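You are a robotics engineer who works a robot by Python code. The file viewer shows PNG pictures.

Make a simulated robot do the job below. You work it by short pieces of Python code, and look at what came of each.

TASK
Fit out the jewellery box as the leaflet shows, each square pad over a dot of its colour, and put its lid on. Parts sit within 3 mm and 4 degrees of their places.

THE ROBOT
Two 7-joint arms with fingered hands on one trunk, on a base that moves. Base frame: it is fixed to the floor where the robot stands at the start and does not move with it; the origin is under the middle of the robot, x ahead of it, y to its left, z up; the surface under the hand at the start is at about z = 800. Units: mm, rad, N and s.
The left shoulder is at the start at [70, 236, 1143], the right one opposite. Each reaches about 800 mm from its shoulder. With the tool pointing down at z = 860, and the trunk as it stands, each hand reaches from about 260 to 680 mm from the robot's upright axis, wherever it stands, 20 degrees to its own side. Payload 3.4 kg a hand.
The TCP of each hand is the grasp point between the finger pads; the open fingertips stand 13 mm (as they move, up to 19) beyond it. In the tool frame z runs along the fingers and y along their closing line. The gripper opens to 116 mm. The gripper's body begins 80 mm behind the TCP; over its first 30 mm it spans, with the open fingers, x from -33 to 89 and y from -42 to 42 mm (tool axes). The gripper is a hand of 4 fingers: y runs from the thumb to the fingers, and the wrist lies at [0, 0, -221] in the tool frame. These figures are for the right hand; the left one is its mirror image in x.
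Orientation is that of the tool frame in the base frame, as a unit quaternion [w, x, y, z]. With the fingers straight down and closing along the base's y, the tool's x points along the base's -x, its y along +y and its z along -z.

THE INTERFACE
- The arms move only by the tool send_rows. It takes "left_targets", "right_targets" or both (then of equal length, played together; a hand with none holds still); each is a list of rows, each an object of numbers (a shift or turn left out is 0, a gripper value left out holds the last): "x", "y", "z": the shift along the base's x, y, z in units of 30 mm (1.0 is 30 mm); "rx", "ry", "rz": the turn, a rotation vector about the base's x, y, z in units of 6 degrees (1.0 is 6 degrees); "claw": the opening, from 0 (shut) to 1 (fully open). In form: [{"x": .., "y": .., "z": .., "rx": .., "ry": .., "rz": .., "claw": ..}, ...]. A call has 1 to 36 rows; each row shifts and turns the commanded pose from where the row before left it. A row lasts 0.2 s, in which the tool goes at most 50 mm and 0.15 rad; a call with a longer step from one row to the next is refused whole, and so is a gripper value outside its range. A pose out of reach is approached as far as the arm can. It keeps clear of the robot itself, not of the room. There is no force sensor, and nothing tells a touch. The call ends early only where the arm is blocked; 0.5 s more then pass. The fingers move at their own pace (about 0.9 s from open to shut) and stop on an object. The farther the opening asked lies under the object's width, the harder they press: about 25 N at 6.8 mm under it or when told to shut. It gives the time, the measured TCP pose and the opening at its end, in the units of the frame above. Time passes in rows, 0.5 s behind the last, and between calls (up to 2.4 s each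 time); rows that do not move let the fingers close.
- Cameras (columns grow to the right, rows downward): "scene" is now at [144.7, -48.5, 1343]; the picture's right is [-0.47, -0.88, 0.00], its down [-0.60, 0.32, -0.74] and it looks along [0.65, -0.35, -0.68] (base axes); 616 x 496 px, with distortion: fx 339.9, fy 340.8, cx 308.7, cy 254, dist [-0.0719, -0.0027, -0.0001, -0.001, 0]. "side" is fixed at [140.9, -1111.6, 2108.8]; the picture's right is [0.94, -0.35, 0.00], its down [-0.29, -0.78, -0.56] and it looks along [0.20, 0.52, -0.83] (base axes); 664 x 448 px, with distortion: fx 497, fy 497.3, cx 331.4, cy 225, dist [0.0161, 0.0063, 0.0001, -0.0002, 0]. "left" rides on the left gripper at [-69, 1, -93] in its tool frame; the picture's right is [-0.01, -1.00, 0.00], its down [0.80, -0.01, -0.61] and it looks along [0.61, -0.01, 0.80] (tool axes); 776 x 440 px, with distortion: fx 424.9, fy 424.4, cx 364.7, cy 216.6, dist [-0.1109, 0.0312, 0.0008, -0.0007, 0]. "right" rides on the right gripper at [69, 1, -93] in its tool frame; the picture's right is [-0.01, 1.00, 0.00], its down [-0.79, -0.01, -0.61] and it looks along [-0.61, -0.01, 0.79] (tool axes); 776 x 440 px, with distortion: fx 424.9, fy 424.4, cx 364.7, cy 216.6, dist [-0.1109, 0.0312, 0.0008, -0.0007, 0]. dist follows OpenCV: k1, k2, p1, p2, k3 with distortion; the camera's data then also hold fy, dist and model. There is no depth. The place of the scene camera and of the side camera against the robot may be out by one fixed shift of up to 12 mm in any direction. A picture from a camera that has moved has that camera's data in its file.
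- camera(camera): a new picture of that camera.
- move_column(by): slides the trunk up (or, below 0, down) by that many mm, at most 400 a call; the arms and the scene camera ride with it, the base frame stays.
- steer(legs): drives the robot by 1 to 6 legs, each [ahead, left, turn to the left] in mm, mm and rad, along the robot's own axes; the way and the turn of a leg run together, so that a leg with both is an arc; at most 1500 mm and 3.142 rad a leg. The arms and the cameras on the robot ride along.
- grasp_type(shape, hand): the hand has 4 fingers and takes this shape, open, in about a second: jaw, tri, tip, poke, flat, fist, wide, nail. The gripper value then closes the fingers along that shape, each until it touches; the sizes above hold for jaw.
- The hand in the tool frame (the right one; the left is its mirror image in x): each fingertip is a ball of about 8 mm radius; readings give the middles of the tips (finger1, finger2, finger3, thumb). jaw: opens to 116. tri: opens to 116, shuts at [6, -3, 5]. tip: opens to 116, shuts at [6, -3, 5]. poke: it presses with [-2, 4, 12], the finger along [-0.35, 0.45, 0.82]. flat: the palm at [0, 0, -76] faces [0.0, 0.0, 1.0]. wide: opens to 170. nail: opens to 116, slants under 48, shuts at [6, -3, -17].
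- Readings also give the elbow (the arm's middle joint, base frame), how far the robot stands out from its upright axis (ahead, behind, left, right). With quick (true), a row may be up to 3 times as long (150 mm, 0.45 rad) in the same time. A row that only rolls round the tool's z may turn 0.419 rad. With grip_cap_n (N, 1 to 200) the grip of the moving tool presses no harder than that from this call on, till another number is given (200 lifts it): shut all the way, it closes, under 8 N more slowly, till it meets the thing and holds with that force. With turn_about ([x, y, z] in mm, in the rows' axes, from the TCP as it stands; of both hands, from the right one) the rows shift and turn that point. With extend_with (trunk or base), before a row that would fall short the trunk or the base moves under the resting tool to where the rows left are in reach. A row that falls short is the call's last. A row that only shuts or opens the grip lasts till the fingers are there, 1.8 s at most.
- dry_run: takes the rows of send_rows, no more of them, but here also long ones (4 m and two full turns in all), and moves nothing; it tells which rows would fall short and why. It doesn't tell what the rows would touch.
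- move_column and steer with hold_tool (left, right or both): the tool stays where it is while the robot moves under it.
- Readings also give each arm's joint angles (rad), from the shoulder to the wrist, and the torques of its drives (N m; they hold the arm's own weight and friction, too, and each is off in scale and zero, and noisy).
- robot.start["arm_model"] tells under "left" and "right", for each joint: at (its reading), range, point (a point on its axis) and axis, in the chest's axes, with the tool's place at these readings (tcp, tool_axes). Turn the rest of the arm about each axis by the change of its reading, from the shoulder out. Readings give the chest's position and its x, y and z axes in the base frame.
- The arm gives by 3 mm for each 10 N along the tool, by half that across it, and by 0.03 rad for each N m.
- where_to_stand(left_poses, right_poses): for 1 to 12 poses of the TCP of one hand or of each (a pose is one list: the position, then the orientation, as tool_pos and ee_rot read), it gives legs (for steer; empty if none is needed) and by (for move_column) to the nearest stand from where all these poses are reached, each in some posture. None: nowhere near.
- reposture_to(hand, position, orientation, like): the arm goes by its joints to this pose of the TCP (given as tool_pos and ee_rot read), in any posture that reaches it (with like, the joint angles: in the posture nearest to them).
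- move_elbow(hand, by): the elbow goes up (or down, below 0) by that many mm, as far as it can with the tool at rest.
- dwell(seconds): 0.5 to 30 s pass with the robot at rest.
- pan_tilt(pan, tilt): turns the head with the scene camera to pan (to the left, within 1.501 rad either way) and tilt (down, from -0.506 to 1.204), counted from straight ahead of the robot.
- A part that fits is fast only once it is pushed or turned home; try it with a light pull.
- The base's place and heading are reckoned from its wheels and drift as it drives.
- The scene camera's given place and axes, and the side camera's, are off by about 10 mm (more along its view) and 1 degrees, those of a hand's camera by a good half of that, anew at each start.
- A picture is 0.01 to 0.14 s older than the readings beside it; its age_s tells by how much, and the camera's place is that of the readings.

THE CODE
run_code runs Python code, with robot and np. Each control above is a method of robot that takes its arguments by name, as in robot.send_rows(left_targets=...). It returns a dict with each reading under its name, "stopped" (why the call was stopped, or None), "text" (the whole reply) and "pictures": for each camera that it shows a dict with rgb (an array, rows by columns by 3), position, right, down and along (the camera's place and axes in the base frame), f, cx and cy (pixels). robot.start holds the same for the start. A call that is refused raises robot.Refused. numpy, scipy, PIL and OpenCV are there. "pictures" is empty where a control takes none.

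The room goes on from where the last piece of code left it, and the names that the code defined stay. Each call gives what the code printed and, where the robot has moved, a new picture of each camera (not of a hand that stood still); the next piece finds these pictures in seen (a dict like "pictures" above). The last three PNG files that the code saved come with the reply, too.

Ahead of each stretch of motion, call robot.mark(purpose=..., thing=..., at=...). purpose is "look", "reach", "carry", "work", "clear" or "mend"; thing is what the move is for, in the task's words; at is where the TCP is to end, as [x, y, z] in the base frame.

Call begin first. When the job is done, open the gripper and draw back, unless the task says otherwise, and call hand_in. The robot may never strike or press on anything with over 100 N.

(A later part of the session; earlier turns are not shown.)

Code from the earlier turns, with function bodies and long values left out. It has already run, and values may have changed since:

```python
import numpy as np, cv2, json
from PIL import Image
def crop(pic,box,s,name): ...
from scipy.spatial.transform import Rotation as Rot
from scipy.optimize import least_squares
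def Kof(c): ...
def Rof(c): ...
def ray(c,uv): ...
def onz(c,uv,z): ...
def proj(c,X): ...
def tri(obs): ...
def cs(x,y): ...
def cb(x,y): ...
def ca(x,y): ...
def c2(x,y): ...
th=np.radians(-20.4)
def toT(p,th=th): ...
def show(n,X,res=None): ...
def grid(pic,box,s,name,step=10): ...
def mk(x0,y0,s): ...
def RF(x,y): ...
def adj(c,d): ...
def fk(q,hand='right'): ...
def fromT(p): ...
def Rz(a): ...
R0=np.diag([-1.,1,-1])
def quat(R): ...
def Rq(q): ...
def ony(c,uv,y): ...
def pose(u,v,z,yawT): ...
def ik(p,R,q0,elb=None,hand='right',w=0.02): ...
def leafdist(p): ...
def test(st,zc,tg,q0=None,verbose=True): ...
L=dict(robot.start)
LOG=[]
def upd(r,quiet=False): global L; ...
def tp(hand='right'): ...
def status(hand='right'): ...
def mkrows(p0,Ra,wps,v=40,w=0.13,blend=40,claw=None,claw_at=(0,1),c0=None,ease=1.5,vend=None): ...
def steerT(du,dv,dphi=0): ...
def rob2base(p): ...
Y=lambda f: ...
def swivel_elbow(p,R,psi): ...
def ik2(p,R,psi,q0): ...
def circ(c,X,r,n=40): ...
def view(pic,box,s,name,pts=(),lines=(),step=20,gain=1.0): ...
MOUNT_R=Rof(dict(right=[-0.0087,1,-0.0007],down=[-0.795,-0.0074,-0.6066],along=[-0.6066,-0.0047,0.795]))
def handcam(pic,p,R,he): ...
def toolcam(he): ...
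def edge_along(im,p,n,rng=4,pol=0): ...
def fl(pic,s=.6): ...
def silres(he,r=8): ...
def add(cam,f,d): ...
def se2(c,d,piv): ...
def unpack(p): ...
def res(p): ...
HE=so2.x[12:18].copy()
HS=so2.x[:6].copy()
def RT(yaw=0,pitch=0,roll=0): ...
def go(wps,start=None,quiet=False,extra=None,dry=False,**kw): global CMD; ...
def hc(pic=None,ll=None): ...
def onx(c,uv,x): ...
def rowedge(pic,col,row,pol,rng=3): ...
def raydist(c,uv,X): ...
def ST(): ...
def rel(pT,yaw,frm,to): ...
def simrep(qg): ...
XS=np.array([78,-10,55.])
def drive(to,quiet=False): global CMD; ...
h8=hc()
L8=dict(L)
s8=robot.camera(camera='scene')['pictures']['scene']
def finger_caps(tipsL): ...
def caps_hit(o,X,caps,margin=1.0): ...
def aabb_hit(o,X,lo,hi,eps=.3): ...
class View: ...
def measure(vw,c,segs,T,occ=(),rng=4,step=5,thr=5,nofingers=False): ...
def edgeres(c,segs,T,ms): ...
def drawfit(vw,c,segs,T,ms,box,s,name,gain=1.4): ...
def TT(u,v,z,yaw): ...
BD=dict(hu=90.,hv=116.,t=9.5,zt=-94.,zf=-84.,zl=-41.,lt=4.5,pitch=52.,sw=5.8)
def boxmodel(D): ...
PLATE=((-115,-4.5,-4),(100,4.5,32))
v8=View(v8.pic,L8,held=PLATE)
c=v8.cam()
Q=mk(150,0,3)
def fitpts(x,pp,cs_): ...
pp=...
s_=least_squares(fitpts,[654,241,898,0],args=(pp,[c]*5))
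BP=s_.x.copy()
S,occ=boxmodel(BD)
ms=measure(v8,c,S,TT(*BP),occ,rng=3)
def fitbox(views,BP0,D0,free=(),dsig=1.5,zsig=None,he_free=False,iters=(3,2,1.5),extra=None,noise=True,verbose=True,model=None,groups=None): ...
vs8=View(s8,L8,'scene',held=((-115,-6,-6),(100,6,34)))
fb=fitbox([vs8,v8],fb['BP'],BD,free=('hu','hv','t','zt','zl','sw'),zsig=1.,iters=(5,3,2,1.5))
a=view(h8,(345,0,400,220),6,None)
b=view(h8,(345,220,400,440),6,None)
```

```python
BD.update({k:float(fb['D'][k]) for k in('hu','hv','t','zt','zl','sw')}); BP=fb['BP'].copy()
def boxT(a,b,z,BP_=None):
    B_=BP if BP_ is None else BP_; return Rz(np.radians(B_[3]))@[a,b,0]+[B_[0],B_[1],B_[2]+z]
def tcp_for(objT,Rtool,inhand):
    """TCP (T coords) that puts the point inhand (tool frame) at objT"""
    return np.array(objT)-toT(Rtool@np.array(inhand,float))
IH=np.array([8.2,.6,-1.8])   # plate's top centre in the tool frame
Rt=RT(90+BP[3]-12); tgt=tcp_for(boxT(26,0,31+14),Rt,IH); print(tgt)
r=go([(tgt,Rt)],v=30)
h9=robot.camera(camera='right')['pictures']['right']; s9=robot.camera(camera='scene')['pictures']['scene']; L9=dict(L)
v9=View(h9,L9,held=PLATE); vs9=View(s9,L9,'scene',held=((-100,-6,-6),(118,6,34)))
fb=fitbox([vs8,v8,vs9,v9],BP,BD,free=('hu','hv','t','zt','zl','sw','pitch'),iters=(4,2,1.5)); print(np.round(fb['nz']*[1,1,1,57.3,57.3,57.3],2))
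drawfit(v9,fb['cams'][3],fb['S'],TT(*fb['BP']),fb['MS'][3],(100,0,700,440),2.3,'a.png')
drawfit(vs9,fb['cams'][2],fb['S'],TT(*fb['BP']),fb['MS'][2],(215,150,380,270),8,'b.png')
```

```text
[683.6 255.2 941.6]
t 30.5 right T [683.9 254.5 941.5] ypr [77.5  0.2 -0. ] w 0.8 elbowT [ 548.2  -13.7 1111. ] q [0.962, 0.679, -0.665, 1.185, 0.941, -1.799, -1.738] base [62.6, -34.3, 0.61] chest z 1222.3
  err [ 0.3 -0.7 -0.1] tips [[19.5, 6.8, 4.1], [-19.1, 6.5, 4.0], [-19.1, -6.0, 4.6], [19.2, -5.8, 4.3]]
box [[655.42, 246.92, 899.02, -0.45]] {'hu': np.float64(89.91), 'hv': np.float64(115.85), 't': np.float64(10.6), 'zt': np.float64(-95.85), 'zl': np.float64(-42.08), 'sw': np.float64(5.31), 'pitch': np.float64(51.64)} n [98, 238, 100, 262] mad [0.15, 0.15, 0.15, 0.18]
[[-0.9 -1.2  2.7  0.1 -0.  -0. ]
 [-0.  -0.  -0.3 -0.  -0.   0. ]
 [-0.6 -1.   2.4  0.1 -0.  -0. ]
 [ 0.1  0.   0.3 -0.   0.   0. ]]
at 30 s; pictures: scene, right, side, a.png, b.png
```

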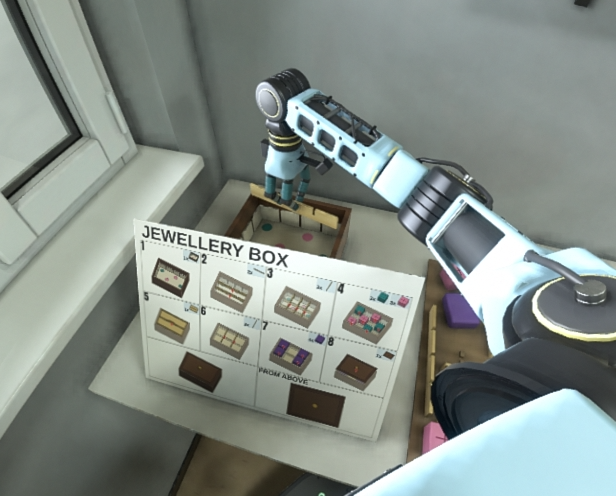

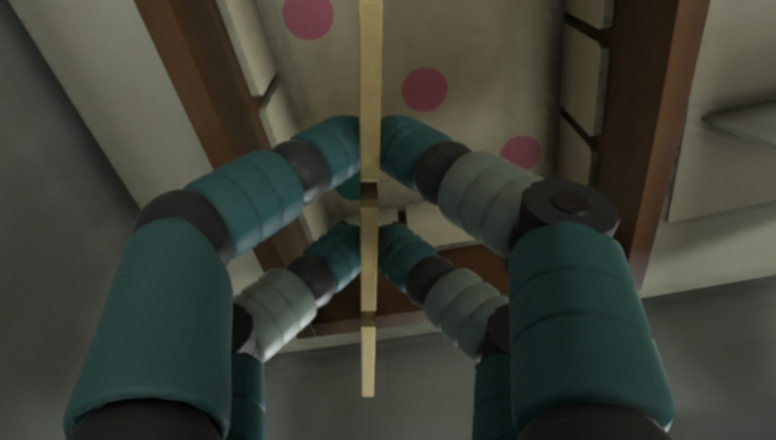

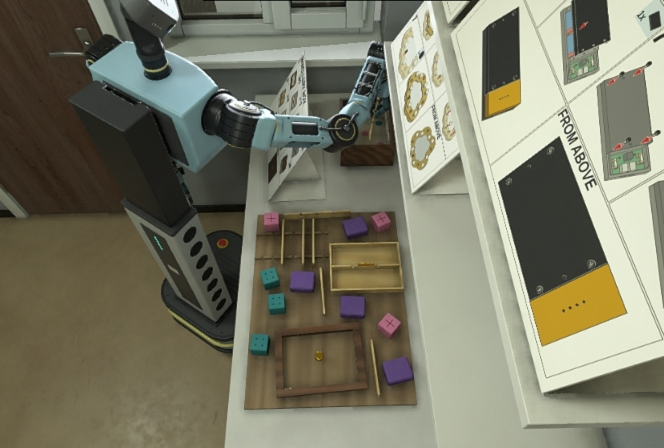

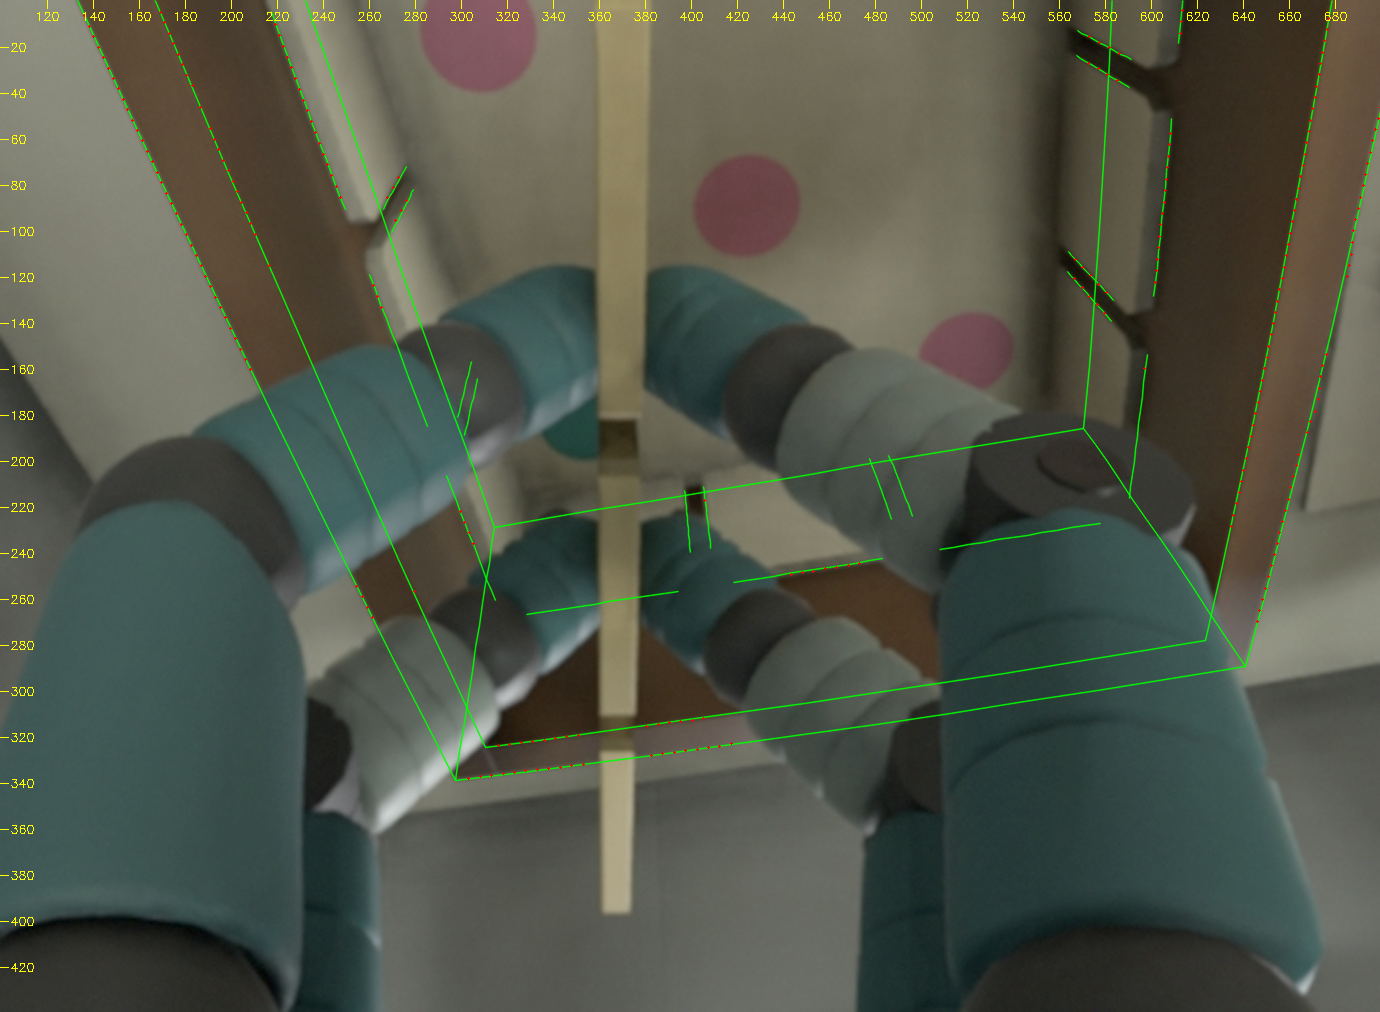

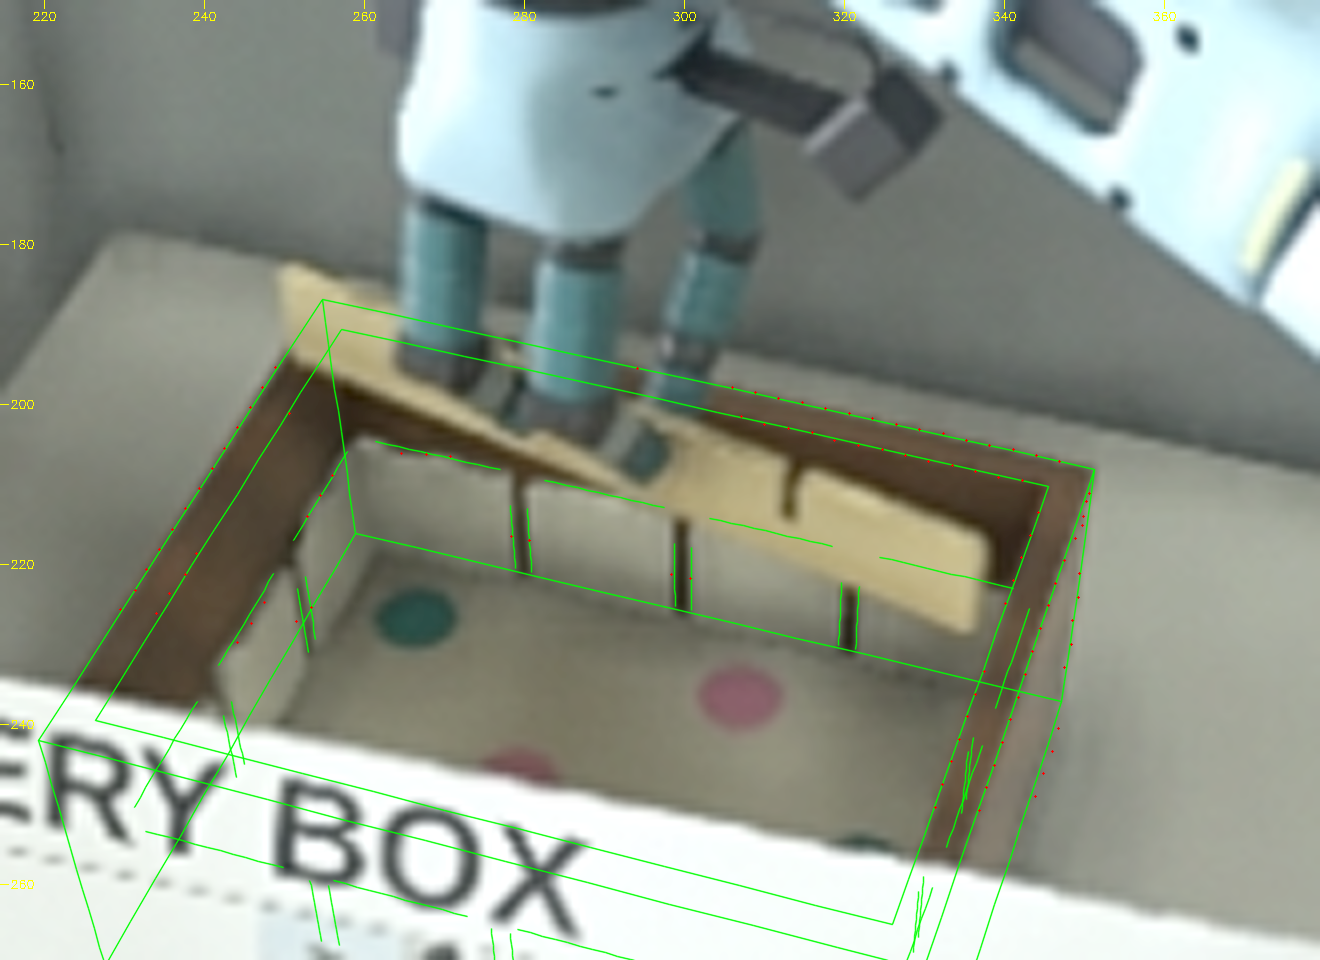

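```python
BD.update({k:float(fb['D'][k]) for k in('hu','hv','t','zt','zl','sw','pitch')}); BP=fb['BP'].copy()
PD=dict(hl=104.6,h=31.,ht=2.55,pitch=51.7,wn=4.3,wi=2.8)
def longmodel(D):
    hl,h,ht,pt,wn,wi=[D[k] for k in('hl','h','ht','pitch','wn','wi')]; S=[]
    for s in(1,-1):
        for a,b in[(-hl,-pt-wn),(-pt+wn,-wn),(wn,pt-wn),(pt+wn,hl)]: S.append(((a+1,s*ht,0),(b-1,s*ht,0),None))
        S.append(((-hl+2,s*ht,-h),(hl-2,s*ht,-h),None))
        for e in(1,-1): S.append(((e*hl,s*ht,-2),(e*hl,s*ht,-h+3),None))
    for e in(1,-1): S.append(((e*hl,-ht,0),(e*hl,ht,0),None))
    for c_ in(-pt,0,pt):
        for e in(1,-1): S.append(((c_+e*wn,-ht,0),(c_+e*wn,ht,0),(e,0,0)))
    return S,[((-hl,-ht-.25,-h-.25),(hl,ht+.25,.25))]
def silsel(S,T,c,kind,ht):
    """for the head camera keep only outline edges of a plate"""
    o=(c['position']-T[1])@T[0]; keep=[]
    for a,b,pol in S:
        a=np.array(a);b=np.array(b)
        if kind=='hand': k=(a[2]==0 and b[2]==0)
        else:
            near=np.sign(a[1])==np.sign(o[1])
            if a[1]!=b[1]: k=False
            elif a[2]==0 and b[2]==0: k=not near
            elif a[0]!=b[0]: k=near
            else: k=(not near) if (o[0]-a[0])*np.sign(a[0])>0 else near
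        keep.append((a,b,pol) if k else ((0,0,0),(1e-3,0,0),None))
    return keep
def inh(x):
    """object frame (x along the camera's view, z up) in the tool frame"""
    return R0@Rot.from_euler('ZYX',x[3:6],degrees=True).as_matrix(),np.array(x[:3])
def objT(vw,x):
    Ri,ti=inh(x); return vw.R@Ri,vw.p+vw.R@ti
def fitheld(views,cs_,x0,D0,model,sig=(3,2,3,2,2,2),free=(),dsig=1.,iters=(4,2,1.5),sel=True,verbose=True):
    nf=len(free); x=np.r_[x0,[D0[k] for k in free]]; xi=x.copy()
    def segs(x,v,c):
        D=dict(D0); D.update(zip(free,x[6:])); S,occ=model(D)
        return (silsel(S,objT(v,x),c,v.kind,D.get('ht')) if sel else S),([] if sel else occ)
    for rng in iters:
        MS=[]
        for v,c in zip(views,cs_):
            hold=v.held; v.held=None; S,occ=segs(x,v,c)
            MS.append(measure(v,c,S,objT(v,x),occ,rng=rng*(1 if v.kind=='hand' else .7),step=4 if v.kind=='hand' else 2)); v.held=hold
        def f(x):
            r=[edgeres(c,segs(x,v,c)[0],objT(v,x),m)/.5 for v,c,m in zip(views,cs_,MS)]
            r=[np.sign(q)*np.sqrt(2*(np.sqrt(1+q*q)-1)) for q in r]
            return np.concatenate(r+[2*(x[:6]-xi[:6])/np.array(sig),2*(x[6:]-xi[6:])/dsig])
        x=least_squares(f,x,x_scale='jac').x
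    if verbose: print('held',np.round(x[:6],2).tolist(),dict(zip(free,np.round(x[6:],2).tolist())),[len(m) for m in MS],[round(float(np.median(np.abs(edgeres(c,segs(x,v,c)[0],objT(v,x),m)))),2) for v,c,m in zip(views,cs_,MS) if m])
    return dict(x=x[:6],free=dict(zip(free,x[6:])),MS=MS,S=[segs(x,v,c)[0] for v,c in zip(views,cs_)])
x0=[8.2,.6,-1.8,0,0,0]
fh=fitheld([v9],[fb['cams'][3]],x0,PD,longmodel,free=('ht','wn'))
fh=fitheld([vs8,vs9],[fb['cams'][0],fb['cams'][2]],fh['x'],PD,longmodel,free=('hl','h'),sig=(3,.2,3,.2,2,.5))
fh=fitheld([vs8,v8,vs9,v9],fb['cams'],fh['x'],PD,longmodel,free=('ht','wn','hl','h','pitch'))
a=drawfit(vs8,fb['cams'][0],fh['S'][0],objT(vs8,fh['x']),fh['MS'][0],(295,180,420,235),10,None,1)
b=drawfit(vs9,fb['cams'][2],fh['S'][2],objT(vs9,fh['x']),fh['MS'][2],(235,175,360,235),10,None,1)
Image.fromarray(np.vstack([a,b])).save('a.png')
```

```text
held [7.45, 0.67, -0.15, -0.23, -1.86, -0.08] {'ht': 2.52, 'wn': 4.27} [116] [0.17]
held [7.99, 0.67, -5.23, -0.21, 0.0, -0.18] {'hl': 104.89, 'h': 29.64} [79, 62] [0.15, 0.2]
held [7.86, 0.58, -4.85, -0.26, 0.28, -1.21] {'ht': 2.44, 'wn': 4.07, 'hl': 104.33, 'h': 30.0, 'pitch': 51.77} [79, 139, 64, 136] [0.24, 0.21, 0.17, 0.4]
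at 30 s; pictures: a.png
```

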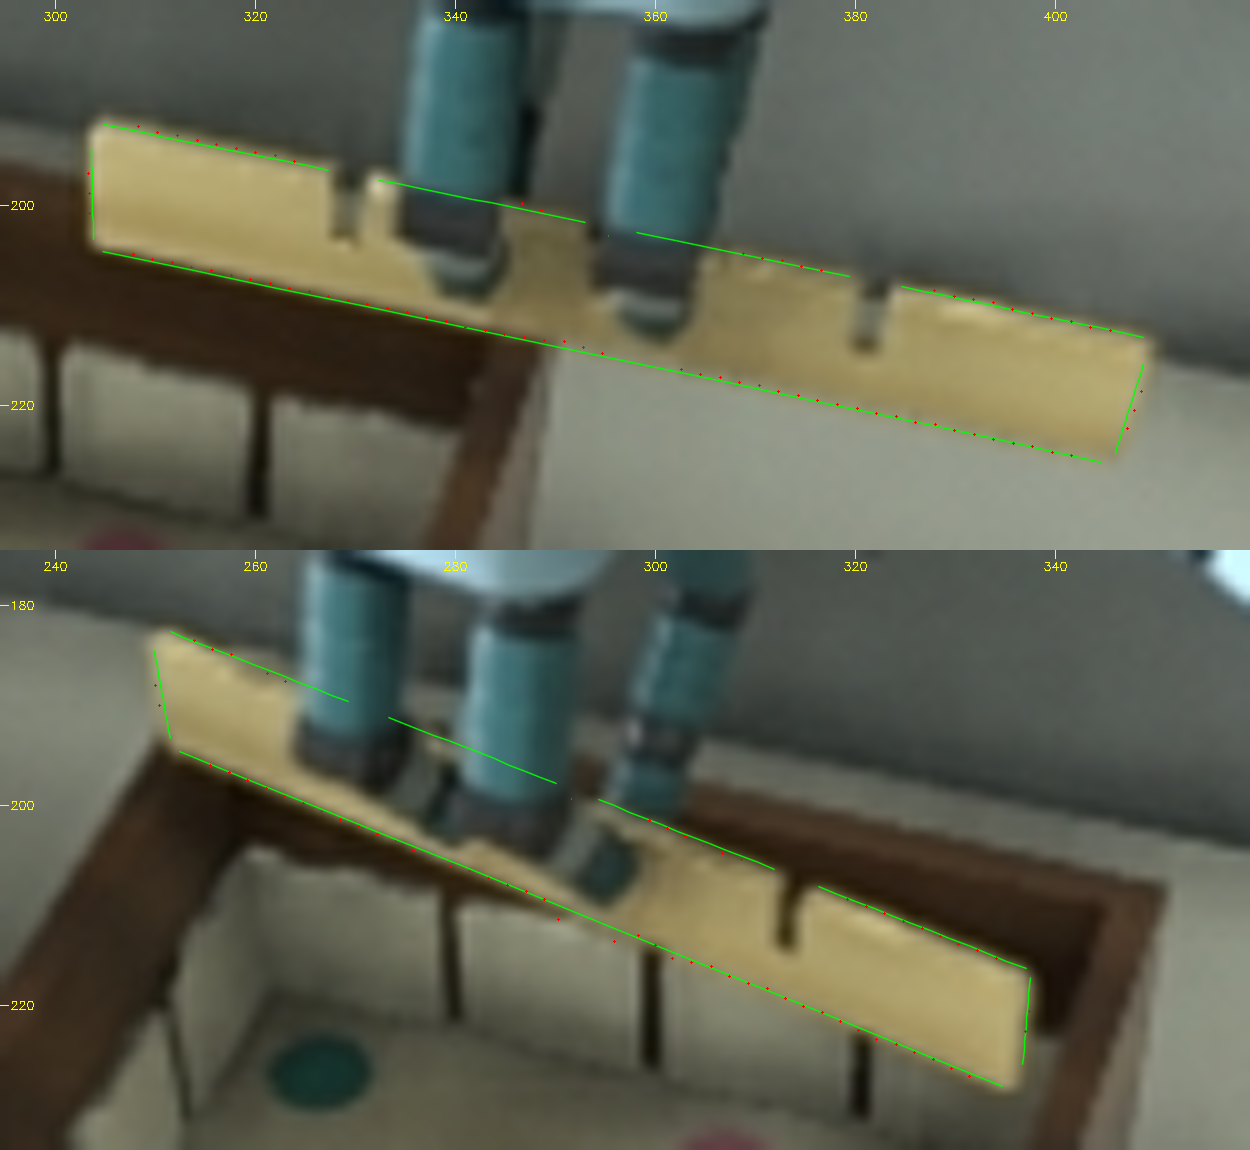

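```python
def dotfit(vw,c,X,r=12.,rng=5):
    pts=[]
    for a in np.linspace(0,2*np.pi,36,endpoint=False):
        d=np.array([np.cos(a),np.sin(a),0]); Xw=X+r*d
        if vw.hidden(Xw[None],c)[0]: continue
        q=proj(c,Xw); n=proj(c,Xw+.1*d)-q; n/=np.linalg.norm(n)
        if not(6<q[0]<770 and 6<q[1]<434): continue
        e,m=edge_along(vw.im,q,n,rng)
        if e is not None and m>6: pts.append(q+e*n)
    return np.array(pts)
cs_=[fb['cams'][1],fb['cams'][3]]; X=fromT(boxT(51.7,-25.8,-84))
pp=[dotfit(v,c,X) for v,c in zip([v8,v9],cs_)]
s_=least_squares(lambda x:np.concatenate([np.linalg.norm(onz(c,p,x[2])[:,:2]-x[:2],axis=1)-x[3] for c,p in zip(cs_,pp)]),np.r_[X,12],loss='soft_l1',f_scale=.2)
print('dot',toT(s_.x[:3]),boxT(51.7,-25.8,-84),s_.x[3],[len(p) for p in pp])
PD.update(hl=104.4,h=30.2,ht=2.47,wn=4.15)
XH=np.array([7.9,.62,-4.0,-.25,0.1,-1.])
def tool_for(XH,objpT,yawT,pitch=0,roll=0,ignore_roll=True):
    """tool pose that puts the held object's frame at objpT with the given yaw (T frame)"""
    x=np.array(XH,float).copy()
    if ignore_roll: x[5]=0
    Ri,ti=inh(x); Ro=Rz(th)@Rot.from_euler('ZYX',[yawT,pitch,roll],degrees=True).as_matrix(); Rt=Ro@Ri.T
    return np.array(objpT)-toT(Rt@ti),Rt
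r=upd(robot.move_elbow(hand='right',by=80))
a0=25.85
w1=tool_for(XH,boxT(a0,0,30.2-10),90+BP[3]-12); w2=tool_for(XH,boxT(a0,0,30.2-32),90+BP[3])
print(w1[0],w2[0]); CMD=None
r=go([w1+(12,),w2+(8,)],blend=4,w=.05)
def snap(held=PLATE,helds=((-100,-6,-6),(118,6,34))):
    h=robot.camera(camera='right')['pictures']['right']; s=robot.camera(camera='scene')['pictures']['scene']
    return View(h,L,held=held),View(s,L,'scene',held=helds)
v10,vs10=snap()
fb=fitbox([vs10,v10],BP,BD,iters=(3,2,1.5),zsig=.7)
fh=fitheld([vs10,v10],fb['cams'],XH,PD,longmodel)
def inbox(vw,c,x,BP_,pts):
    """points of the held object in box coordinates"""
    Ro,to=objT(vw,x); Rb,tb=TT(*BP_); c0=vw.cam()
    # carry the picture's own pose correction over to the tool
    return (np.array(pts,float)@Ro.T+to-tb)@Rb
print(inbox(v10,fb['cams'][1],fh['x'],fb['BP'],[(104.4,0,0),(104.4,0,-30),(-104.4,0,0),(-104.4,0,-30)]))
drawfit(v10,fb['cams'][1],fb['S'],TT(*fb['BP']),fb['MS'][1],(100,0,700,440),2.3,'a.png')
view(vs10.pic,(215,150,380,270),8,'b.png')
```

```text
dot [707.2 220.9 813. ] [706.9 220.7 815. ] 12.803871207534861 [12, 22]
t 31.9 right T [684.  254.4 941.3] ypr [77.4  0.2 -0. ] w 0.8 elbowT [ 574.2  -28.3 1190.9] q [1.41, 0.855, -1.496, 1.187, 1.487, -1.489, -1.623] base [62.6, -34.3, 0.61] chest z 1221.9
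[683.5 254.3 915.2] [681.9 254.6 893.2]
t 33.9 right T [681.2 255.1 894.5] ypr [89.5 -0.1  0.2] w 0.8 elbowT [ 567.6  -25.6 1172.8] q [1.321, 0.826, -1.499, 1.141, 1.466, -1.395, -1.848] base [62.6, -34.3, 0.61] chest z 1221.9
  err [-0.7  0.5  1.3] tips [[19.5, 6.8, 4.1], [-19.1, 6.5, 4.0], [-19.1, -6.0, 4.6], [19.2, -5.8, 4.3]]
box [[654.7, 246.44, 899.31, -0.67]] {} n [99, 286] mad [0.16, 0.18]
held [7.54, 0.43, -4.51, -0.16, 0.21, -2.32] {} [66, 136] [0.12, 0.35]
[[  25.8  105.9   -0.5]
 [  26.9  105.8  -30.4]
 [  26.2 -102.9   -0.2]
 [  27.3 -103.   -30.1]]
at 34 s; pictures: scene, right, side, a.png, b.png
```

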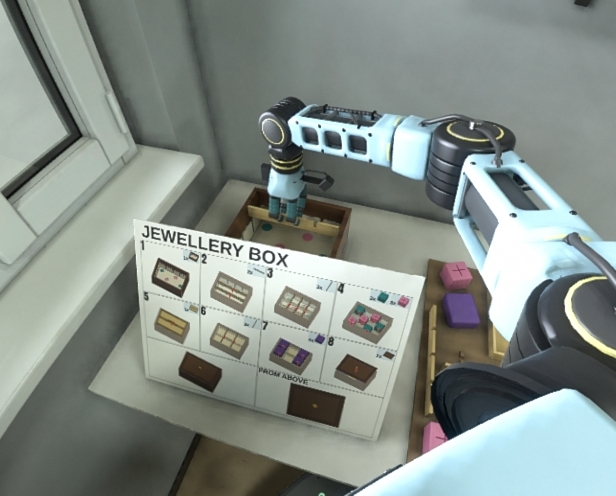

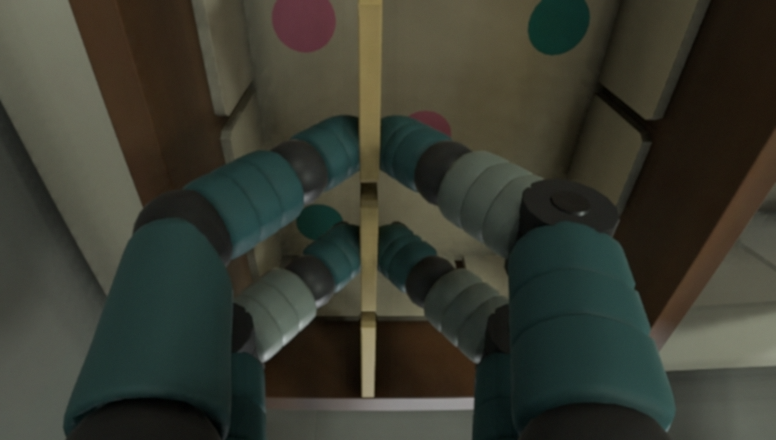

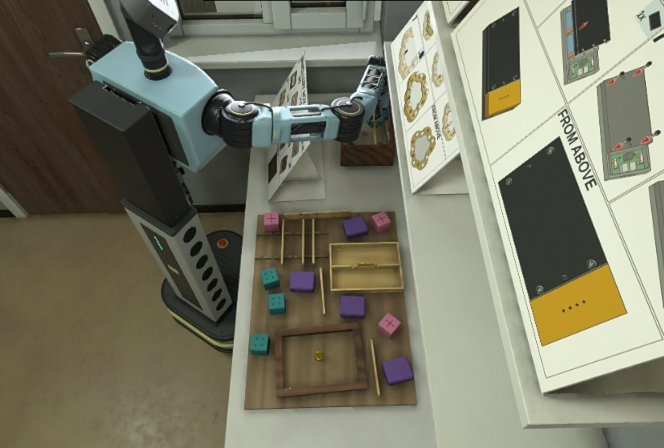

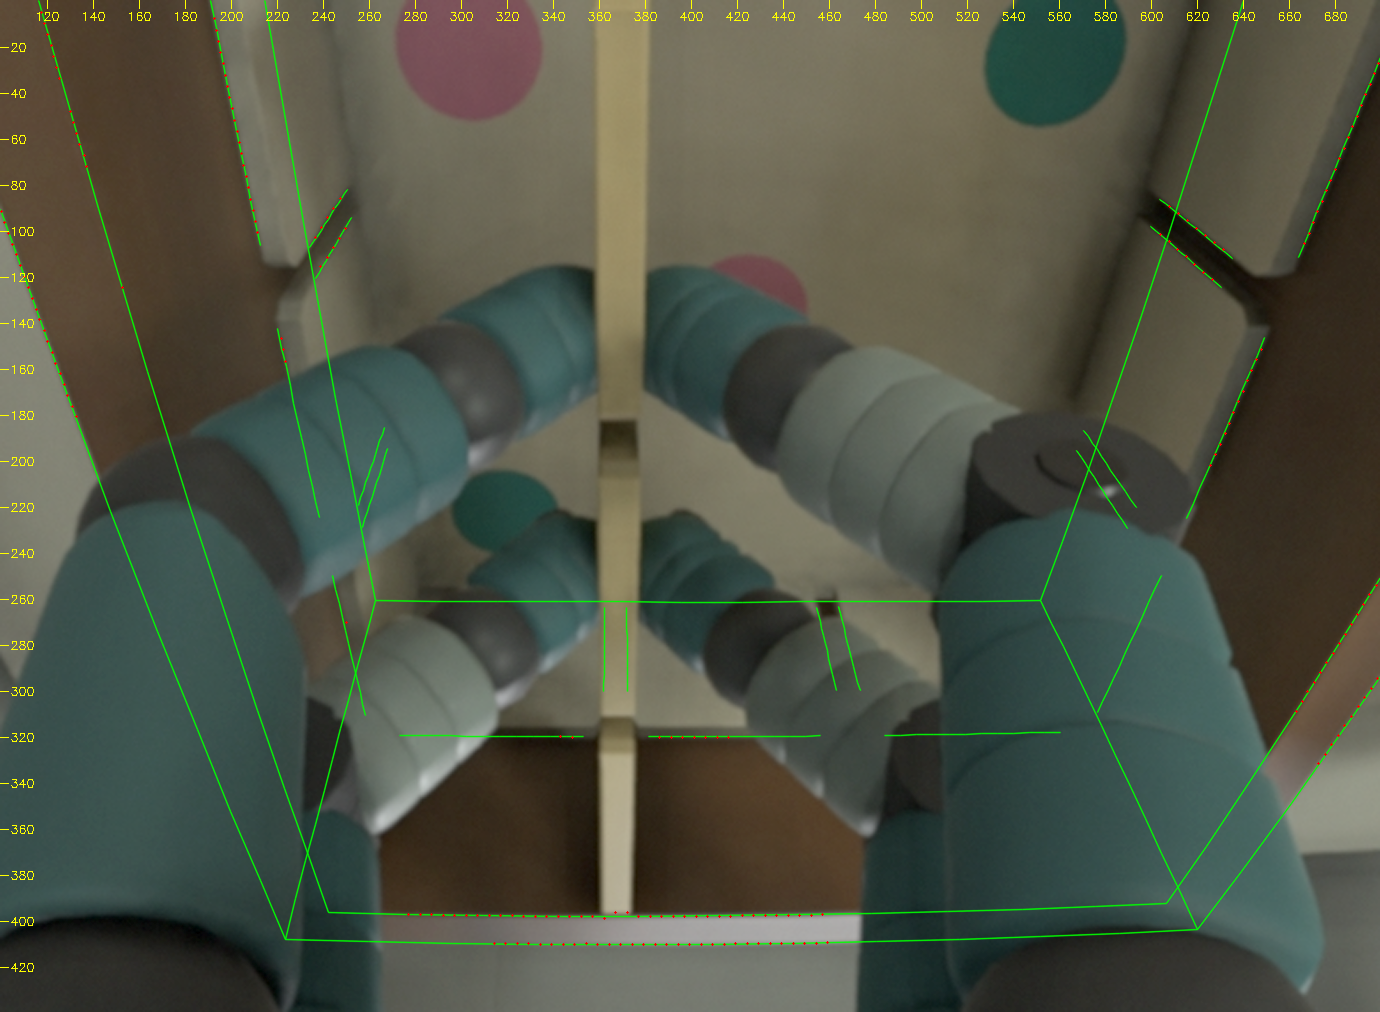

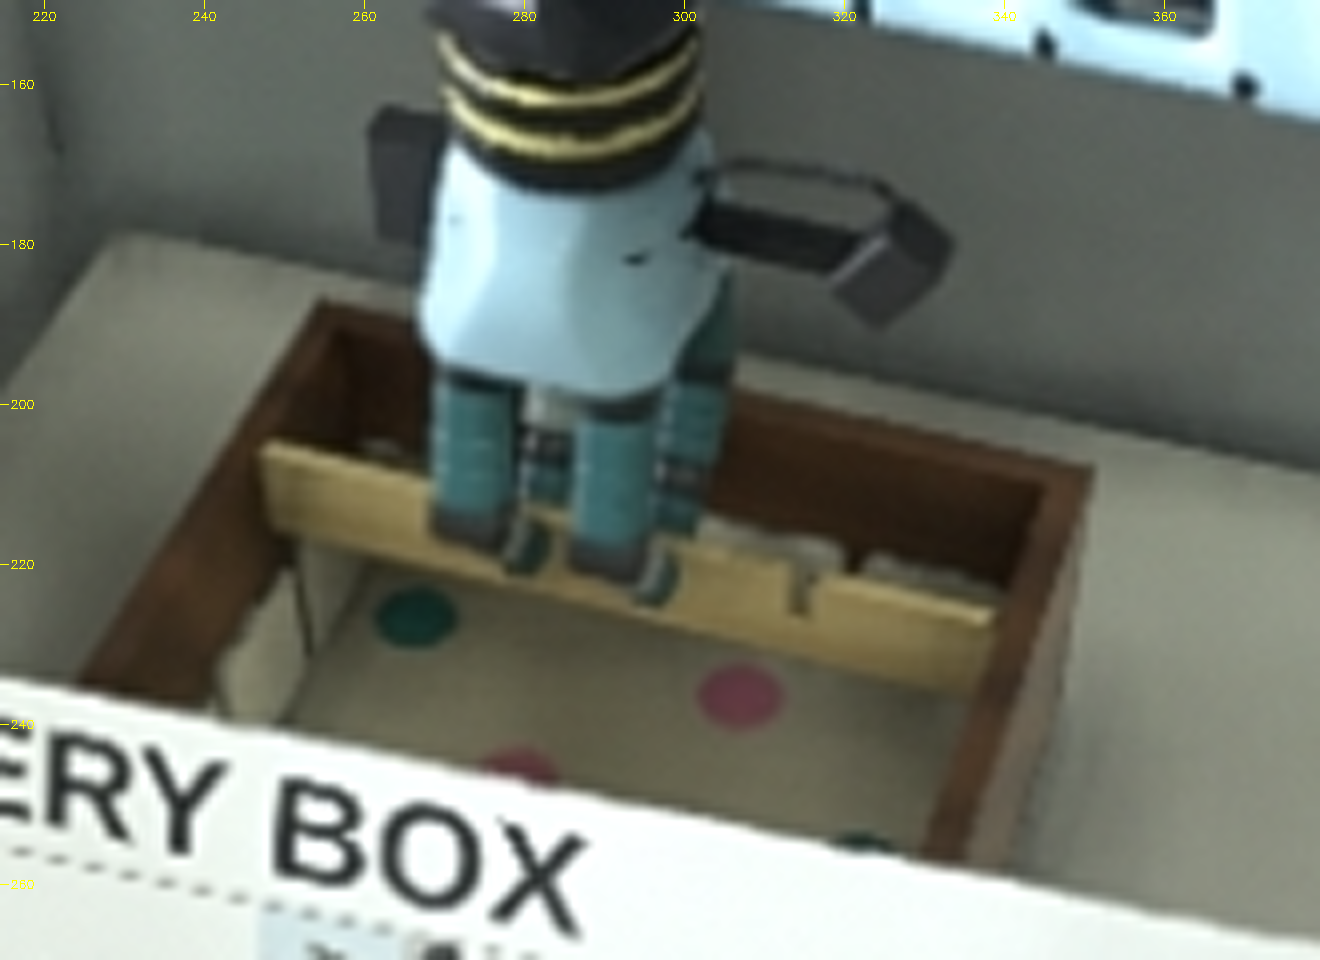

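```python
def cmdT(): return toT(CMD[0])
def nudge(d,dyaw=0,**kw):
    return go([(cmdT()+np.array(d,float),Rz(np.radians(dyaw))@CMD[1])],**kw)
p=cmdT()
r=go([(p+[-.6,-1.2,-6],None,6),(p+[-.6,-1.2,-26],None,5)],blend=2)
v11,vs11=snap()
fb=fitbox([vs11,v11],BP,BD,iters=(3,2,1.5),zsig=.7)
fh=fitheld([vs11,v11],fb['cams'],XH,PD,longmodel)
ENDS=[(104.4,0,0),(104.4,0,-30),(-104.4,0,0),(-104.4,0,-30)]
print(inbox(v11,fb['cams'][1],fh['x'],fb['BP'],ENDS))
view(v11.pic,(220,0,520,440),3,'a.png',gain=1.3)
view(vs11.pic,(215,150,380,270),8,'b.png')
```

```text
t 35.6 right T [680.6 254.  866.7] ypr [90.   0.   0.2] w 0.7 elbowT [ 568.   -22.2 1161. ] q [1.272, 0.801, -1.503, 1.1, 1.454, -1.344, -1.869] base [62.6, -34.3, 0.61] chest z 1221.9
  err [-0.8  0.5 -0.5] tips [[19.5, 6.8, 4.1], [-19.1, 6.5, 4.0], [-19.1, -6.0, 4.6], [19.2, -5.8, 4.3]]
box [[654.53, 245.56, 898.1, -0.62]] {} n [79, 248] mad [0.16, 0.28]
held [7.33, 0.23, -4.59, -0.24, -0.23, -2.33] {} [54, 138] [0.14, 0.25]
[[  25.1  105.7  -26.3]
 [  26.2  105.9  -56.3]
 [  26.5 -103.1  -27.3]
 [  27.7 -102.9  -57.3]]
at 36 s; pictures: scene, right, side, a.png, b.png
```

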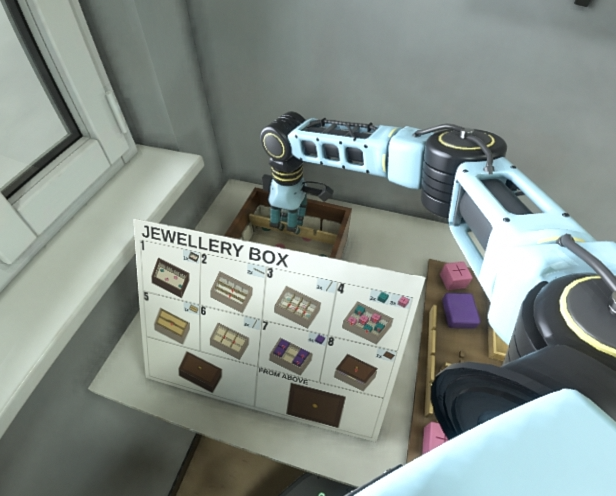

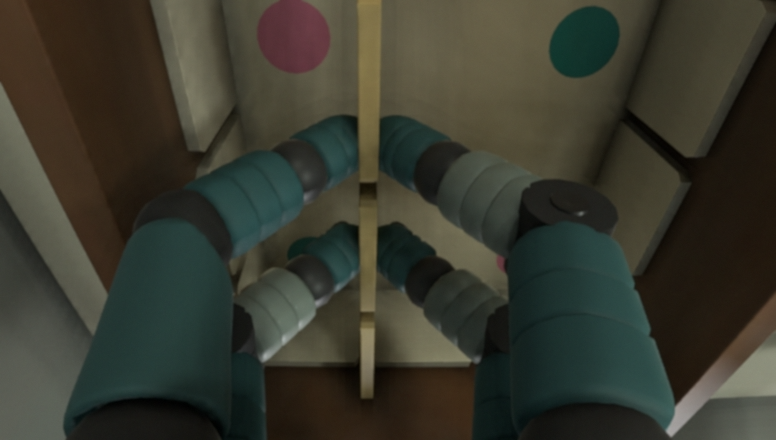

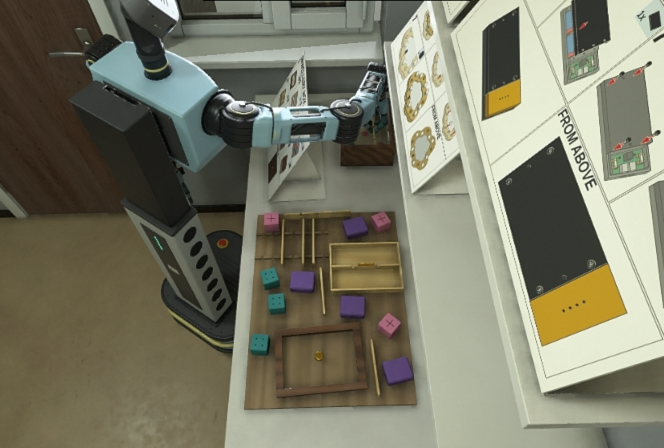

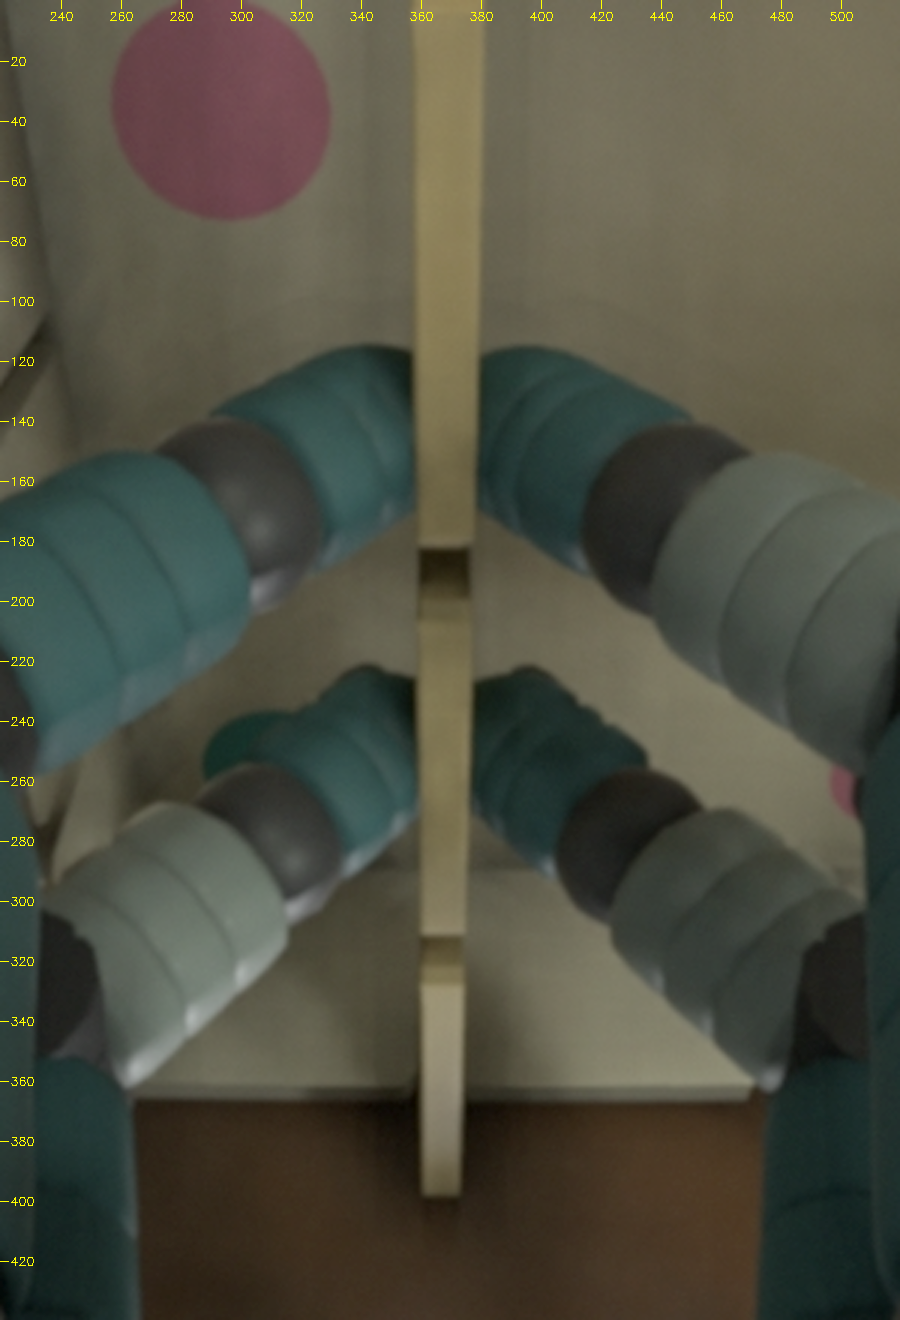

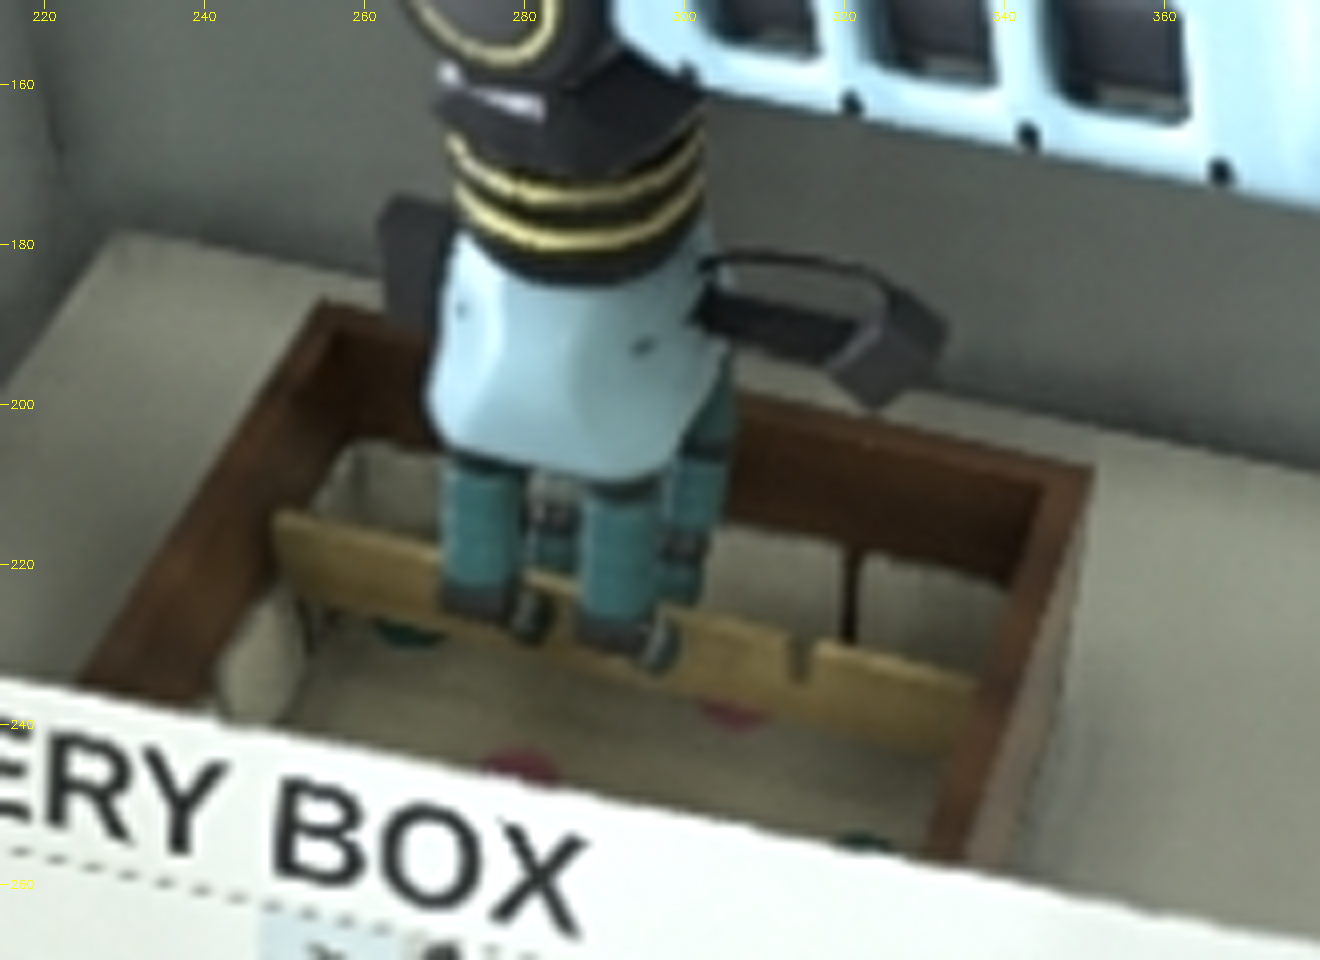

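```python
def shift(a,b,box):
    x0,y0,x1,y1=box; g=lambda p:cv2.GaussianBlur(cv2.cvtColor(p['rgb'],cv2.COLOR_RGB2GRAY).astype(np.float32),(0,0),.8)[y0:y1,x0:x1].copy()
    w=np.eye(2,3,dtype=np.float32); cc,w=cv2.findTransformECC(g(a),g(b),w,cv2.MOTION_TRANSLATION,(3,100,1e-6)); return np.round(w[:,2],2).tolist()
print('box corner',shift(vs9.pic,vs11.pic,(340,200,358,235)),'leaflet',shift(vs9.pic,vs11.pic,(140,260,400,400)))
r=nudge([0,0,-30],v=6)
v12,vs12=snap()
fb=fitbox([vs12,v12],BP,BD,iters=(3,2,1.5),zsig=.7)
fh=fitheld([vs12,v12],fb['cams'],XH,PD,longmodel)
print(inbox(v12,fb['cams'][1],fh['x'],fb['BP'],ENDS),L['right_joint torques'],LOG[-2]['right_joint torques'])
view(v12.pic,(220,0,520,440),3,'a.png',gain=1.3)
view(vs12.pic,(215,150,380,270),8,'b.png')
```

```text
box corner [0.019999999552965164, -0.009999999776482582] leaflet [0.019999999552965164, -0.009999999776482582]
t 37.2 right T [680.8 254.2 836.9] ypr [90.   0.   0.2] w 0.7 elbowT [ 561.6  -12.3 1151.9] q [1.25, 0.761, -1.555, 1.03, 1.478, -1.274, -1.892] base [62.6, -34.3, 0.61] chest z 1219.4
  err [-0.5  0.8 -0.3] tips [[19.5, 6.8, 4.1], [-19.1, 6.5, 4.0], [-19.1, -6.0, 4.6], [19.2, -5.8, 4.3]]
box [[654.97, 246.18, 898.13, -0.46]] {} n [76, 89] mad [0.16, 0.15]
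held [8.05, 0.03, -5.64, -0.19, 0.64, -1.18] {} [26, 141] [0.29, 0.12]
[[  25.3  104.6  -56.8]
 [  25.8  104.3  -86.8]
 [  26.3 -104.2  -54.3]
 [  26.9 -104.5  -84.3]] [8.25, 0.56, 4.13, 0.22, 0.09, -0.01, -0.09] [8.55, 0.76, 4.61, 0.33, 0.05, -0.02, -0.11]
at 37 s; pictures: scene, right, side, a.png, b.png
```

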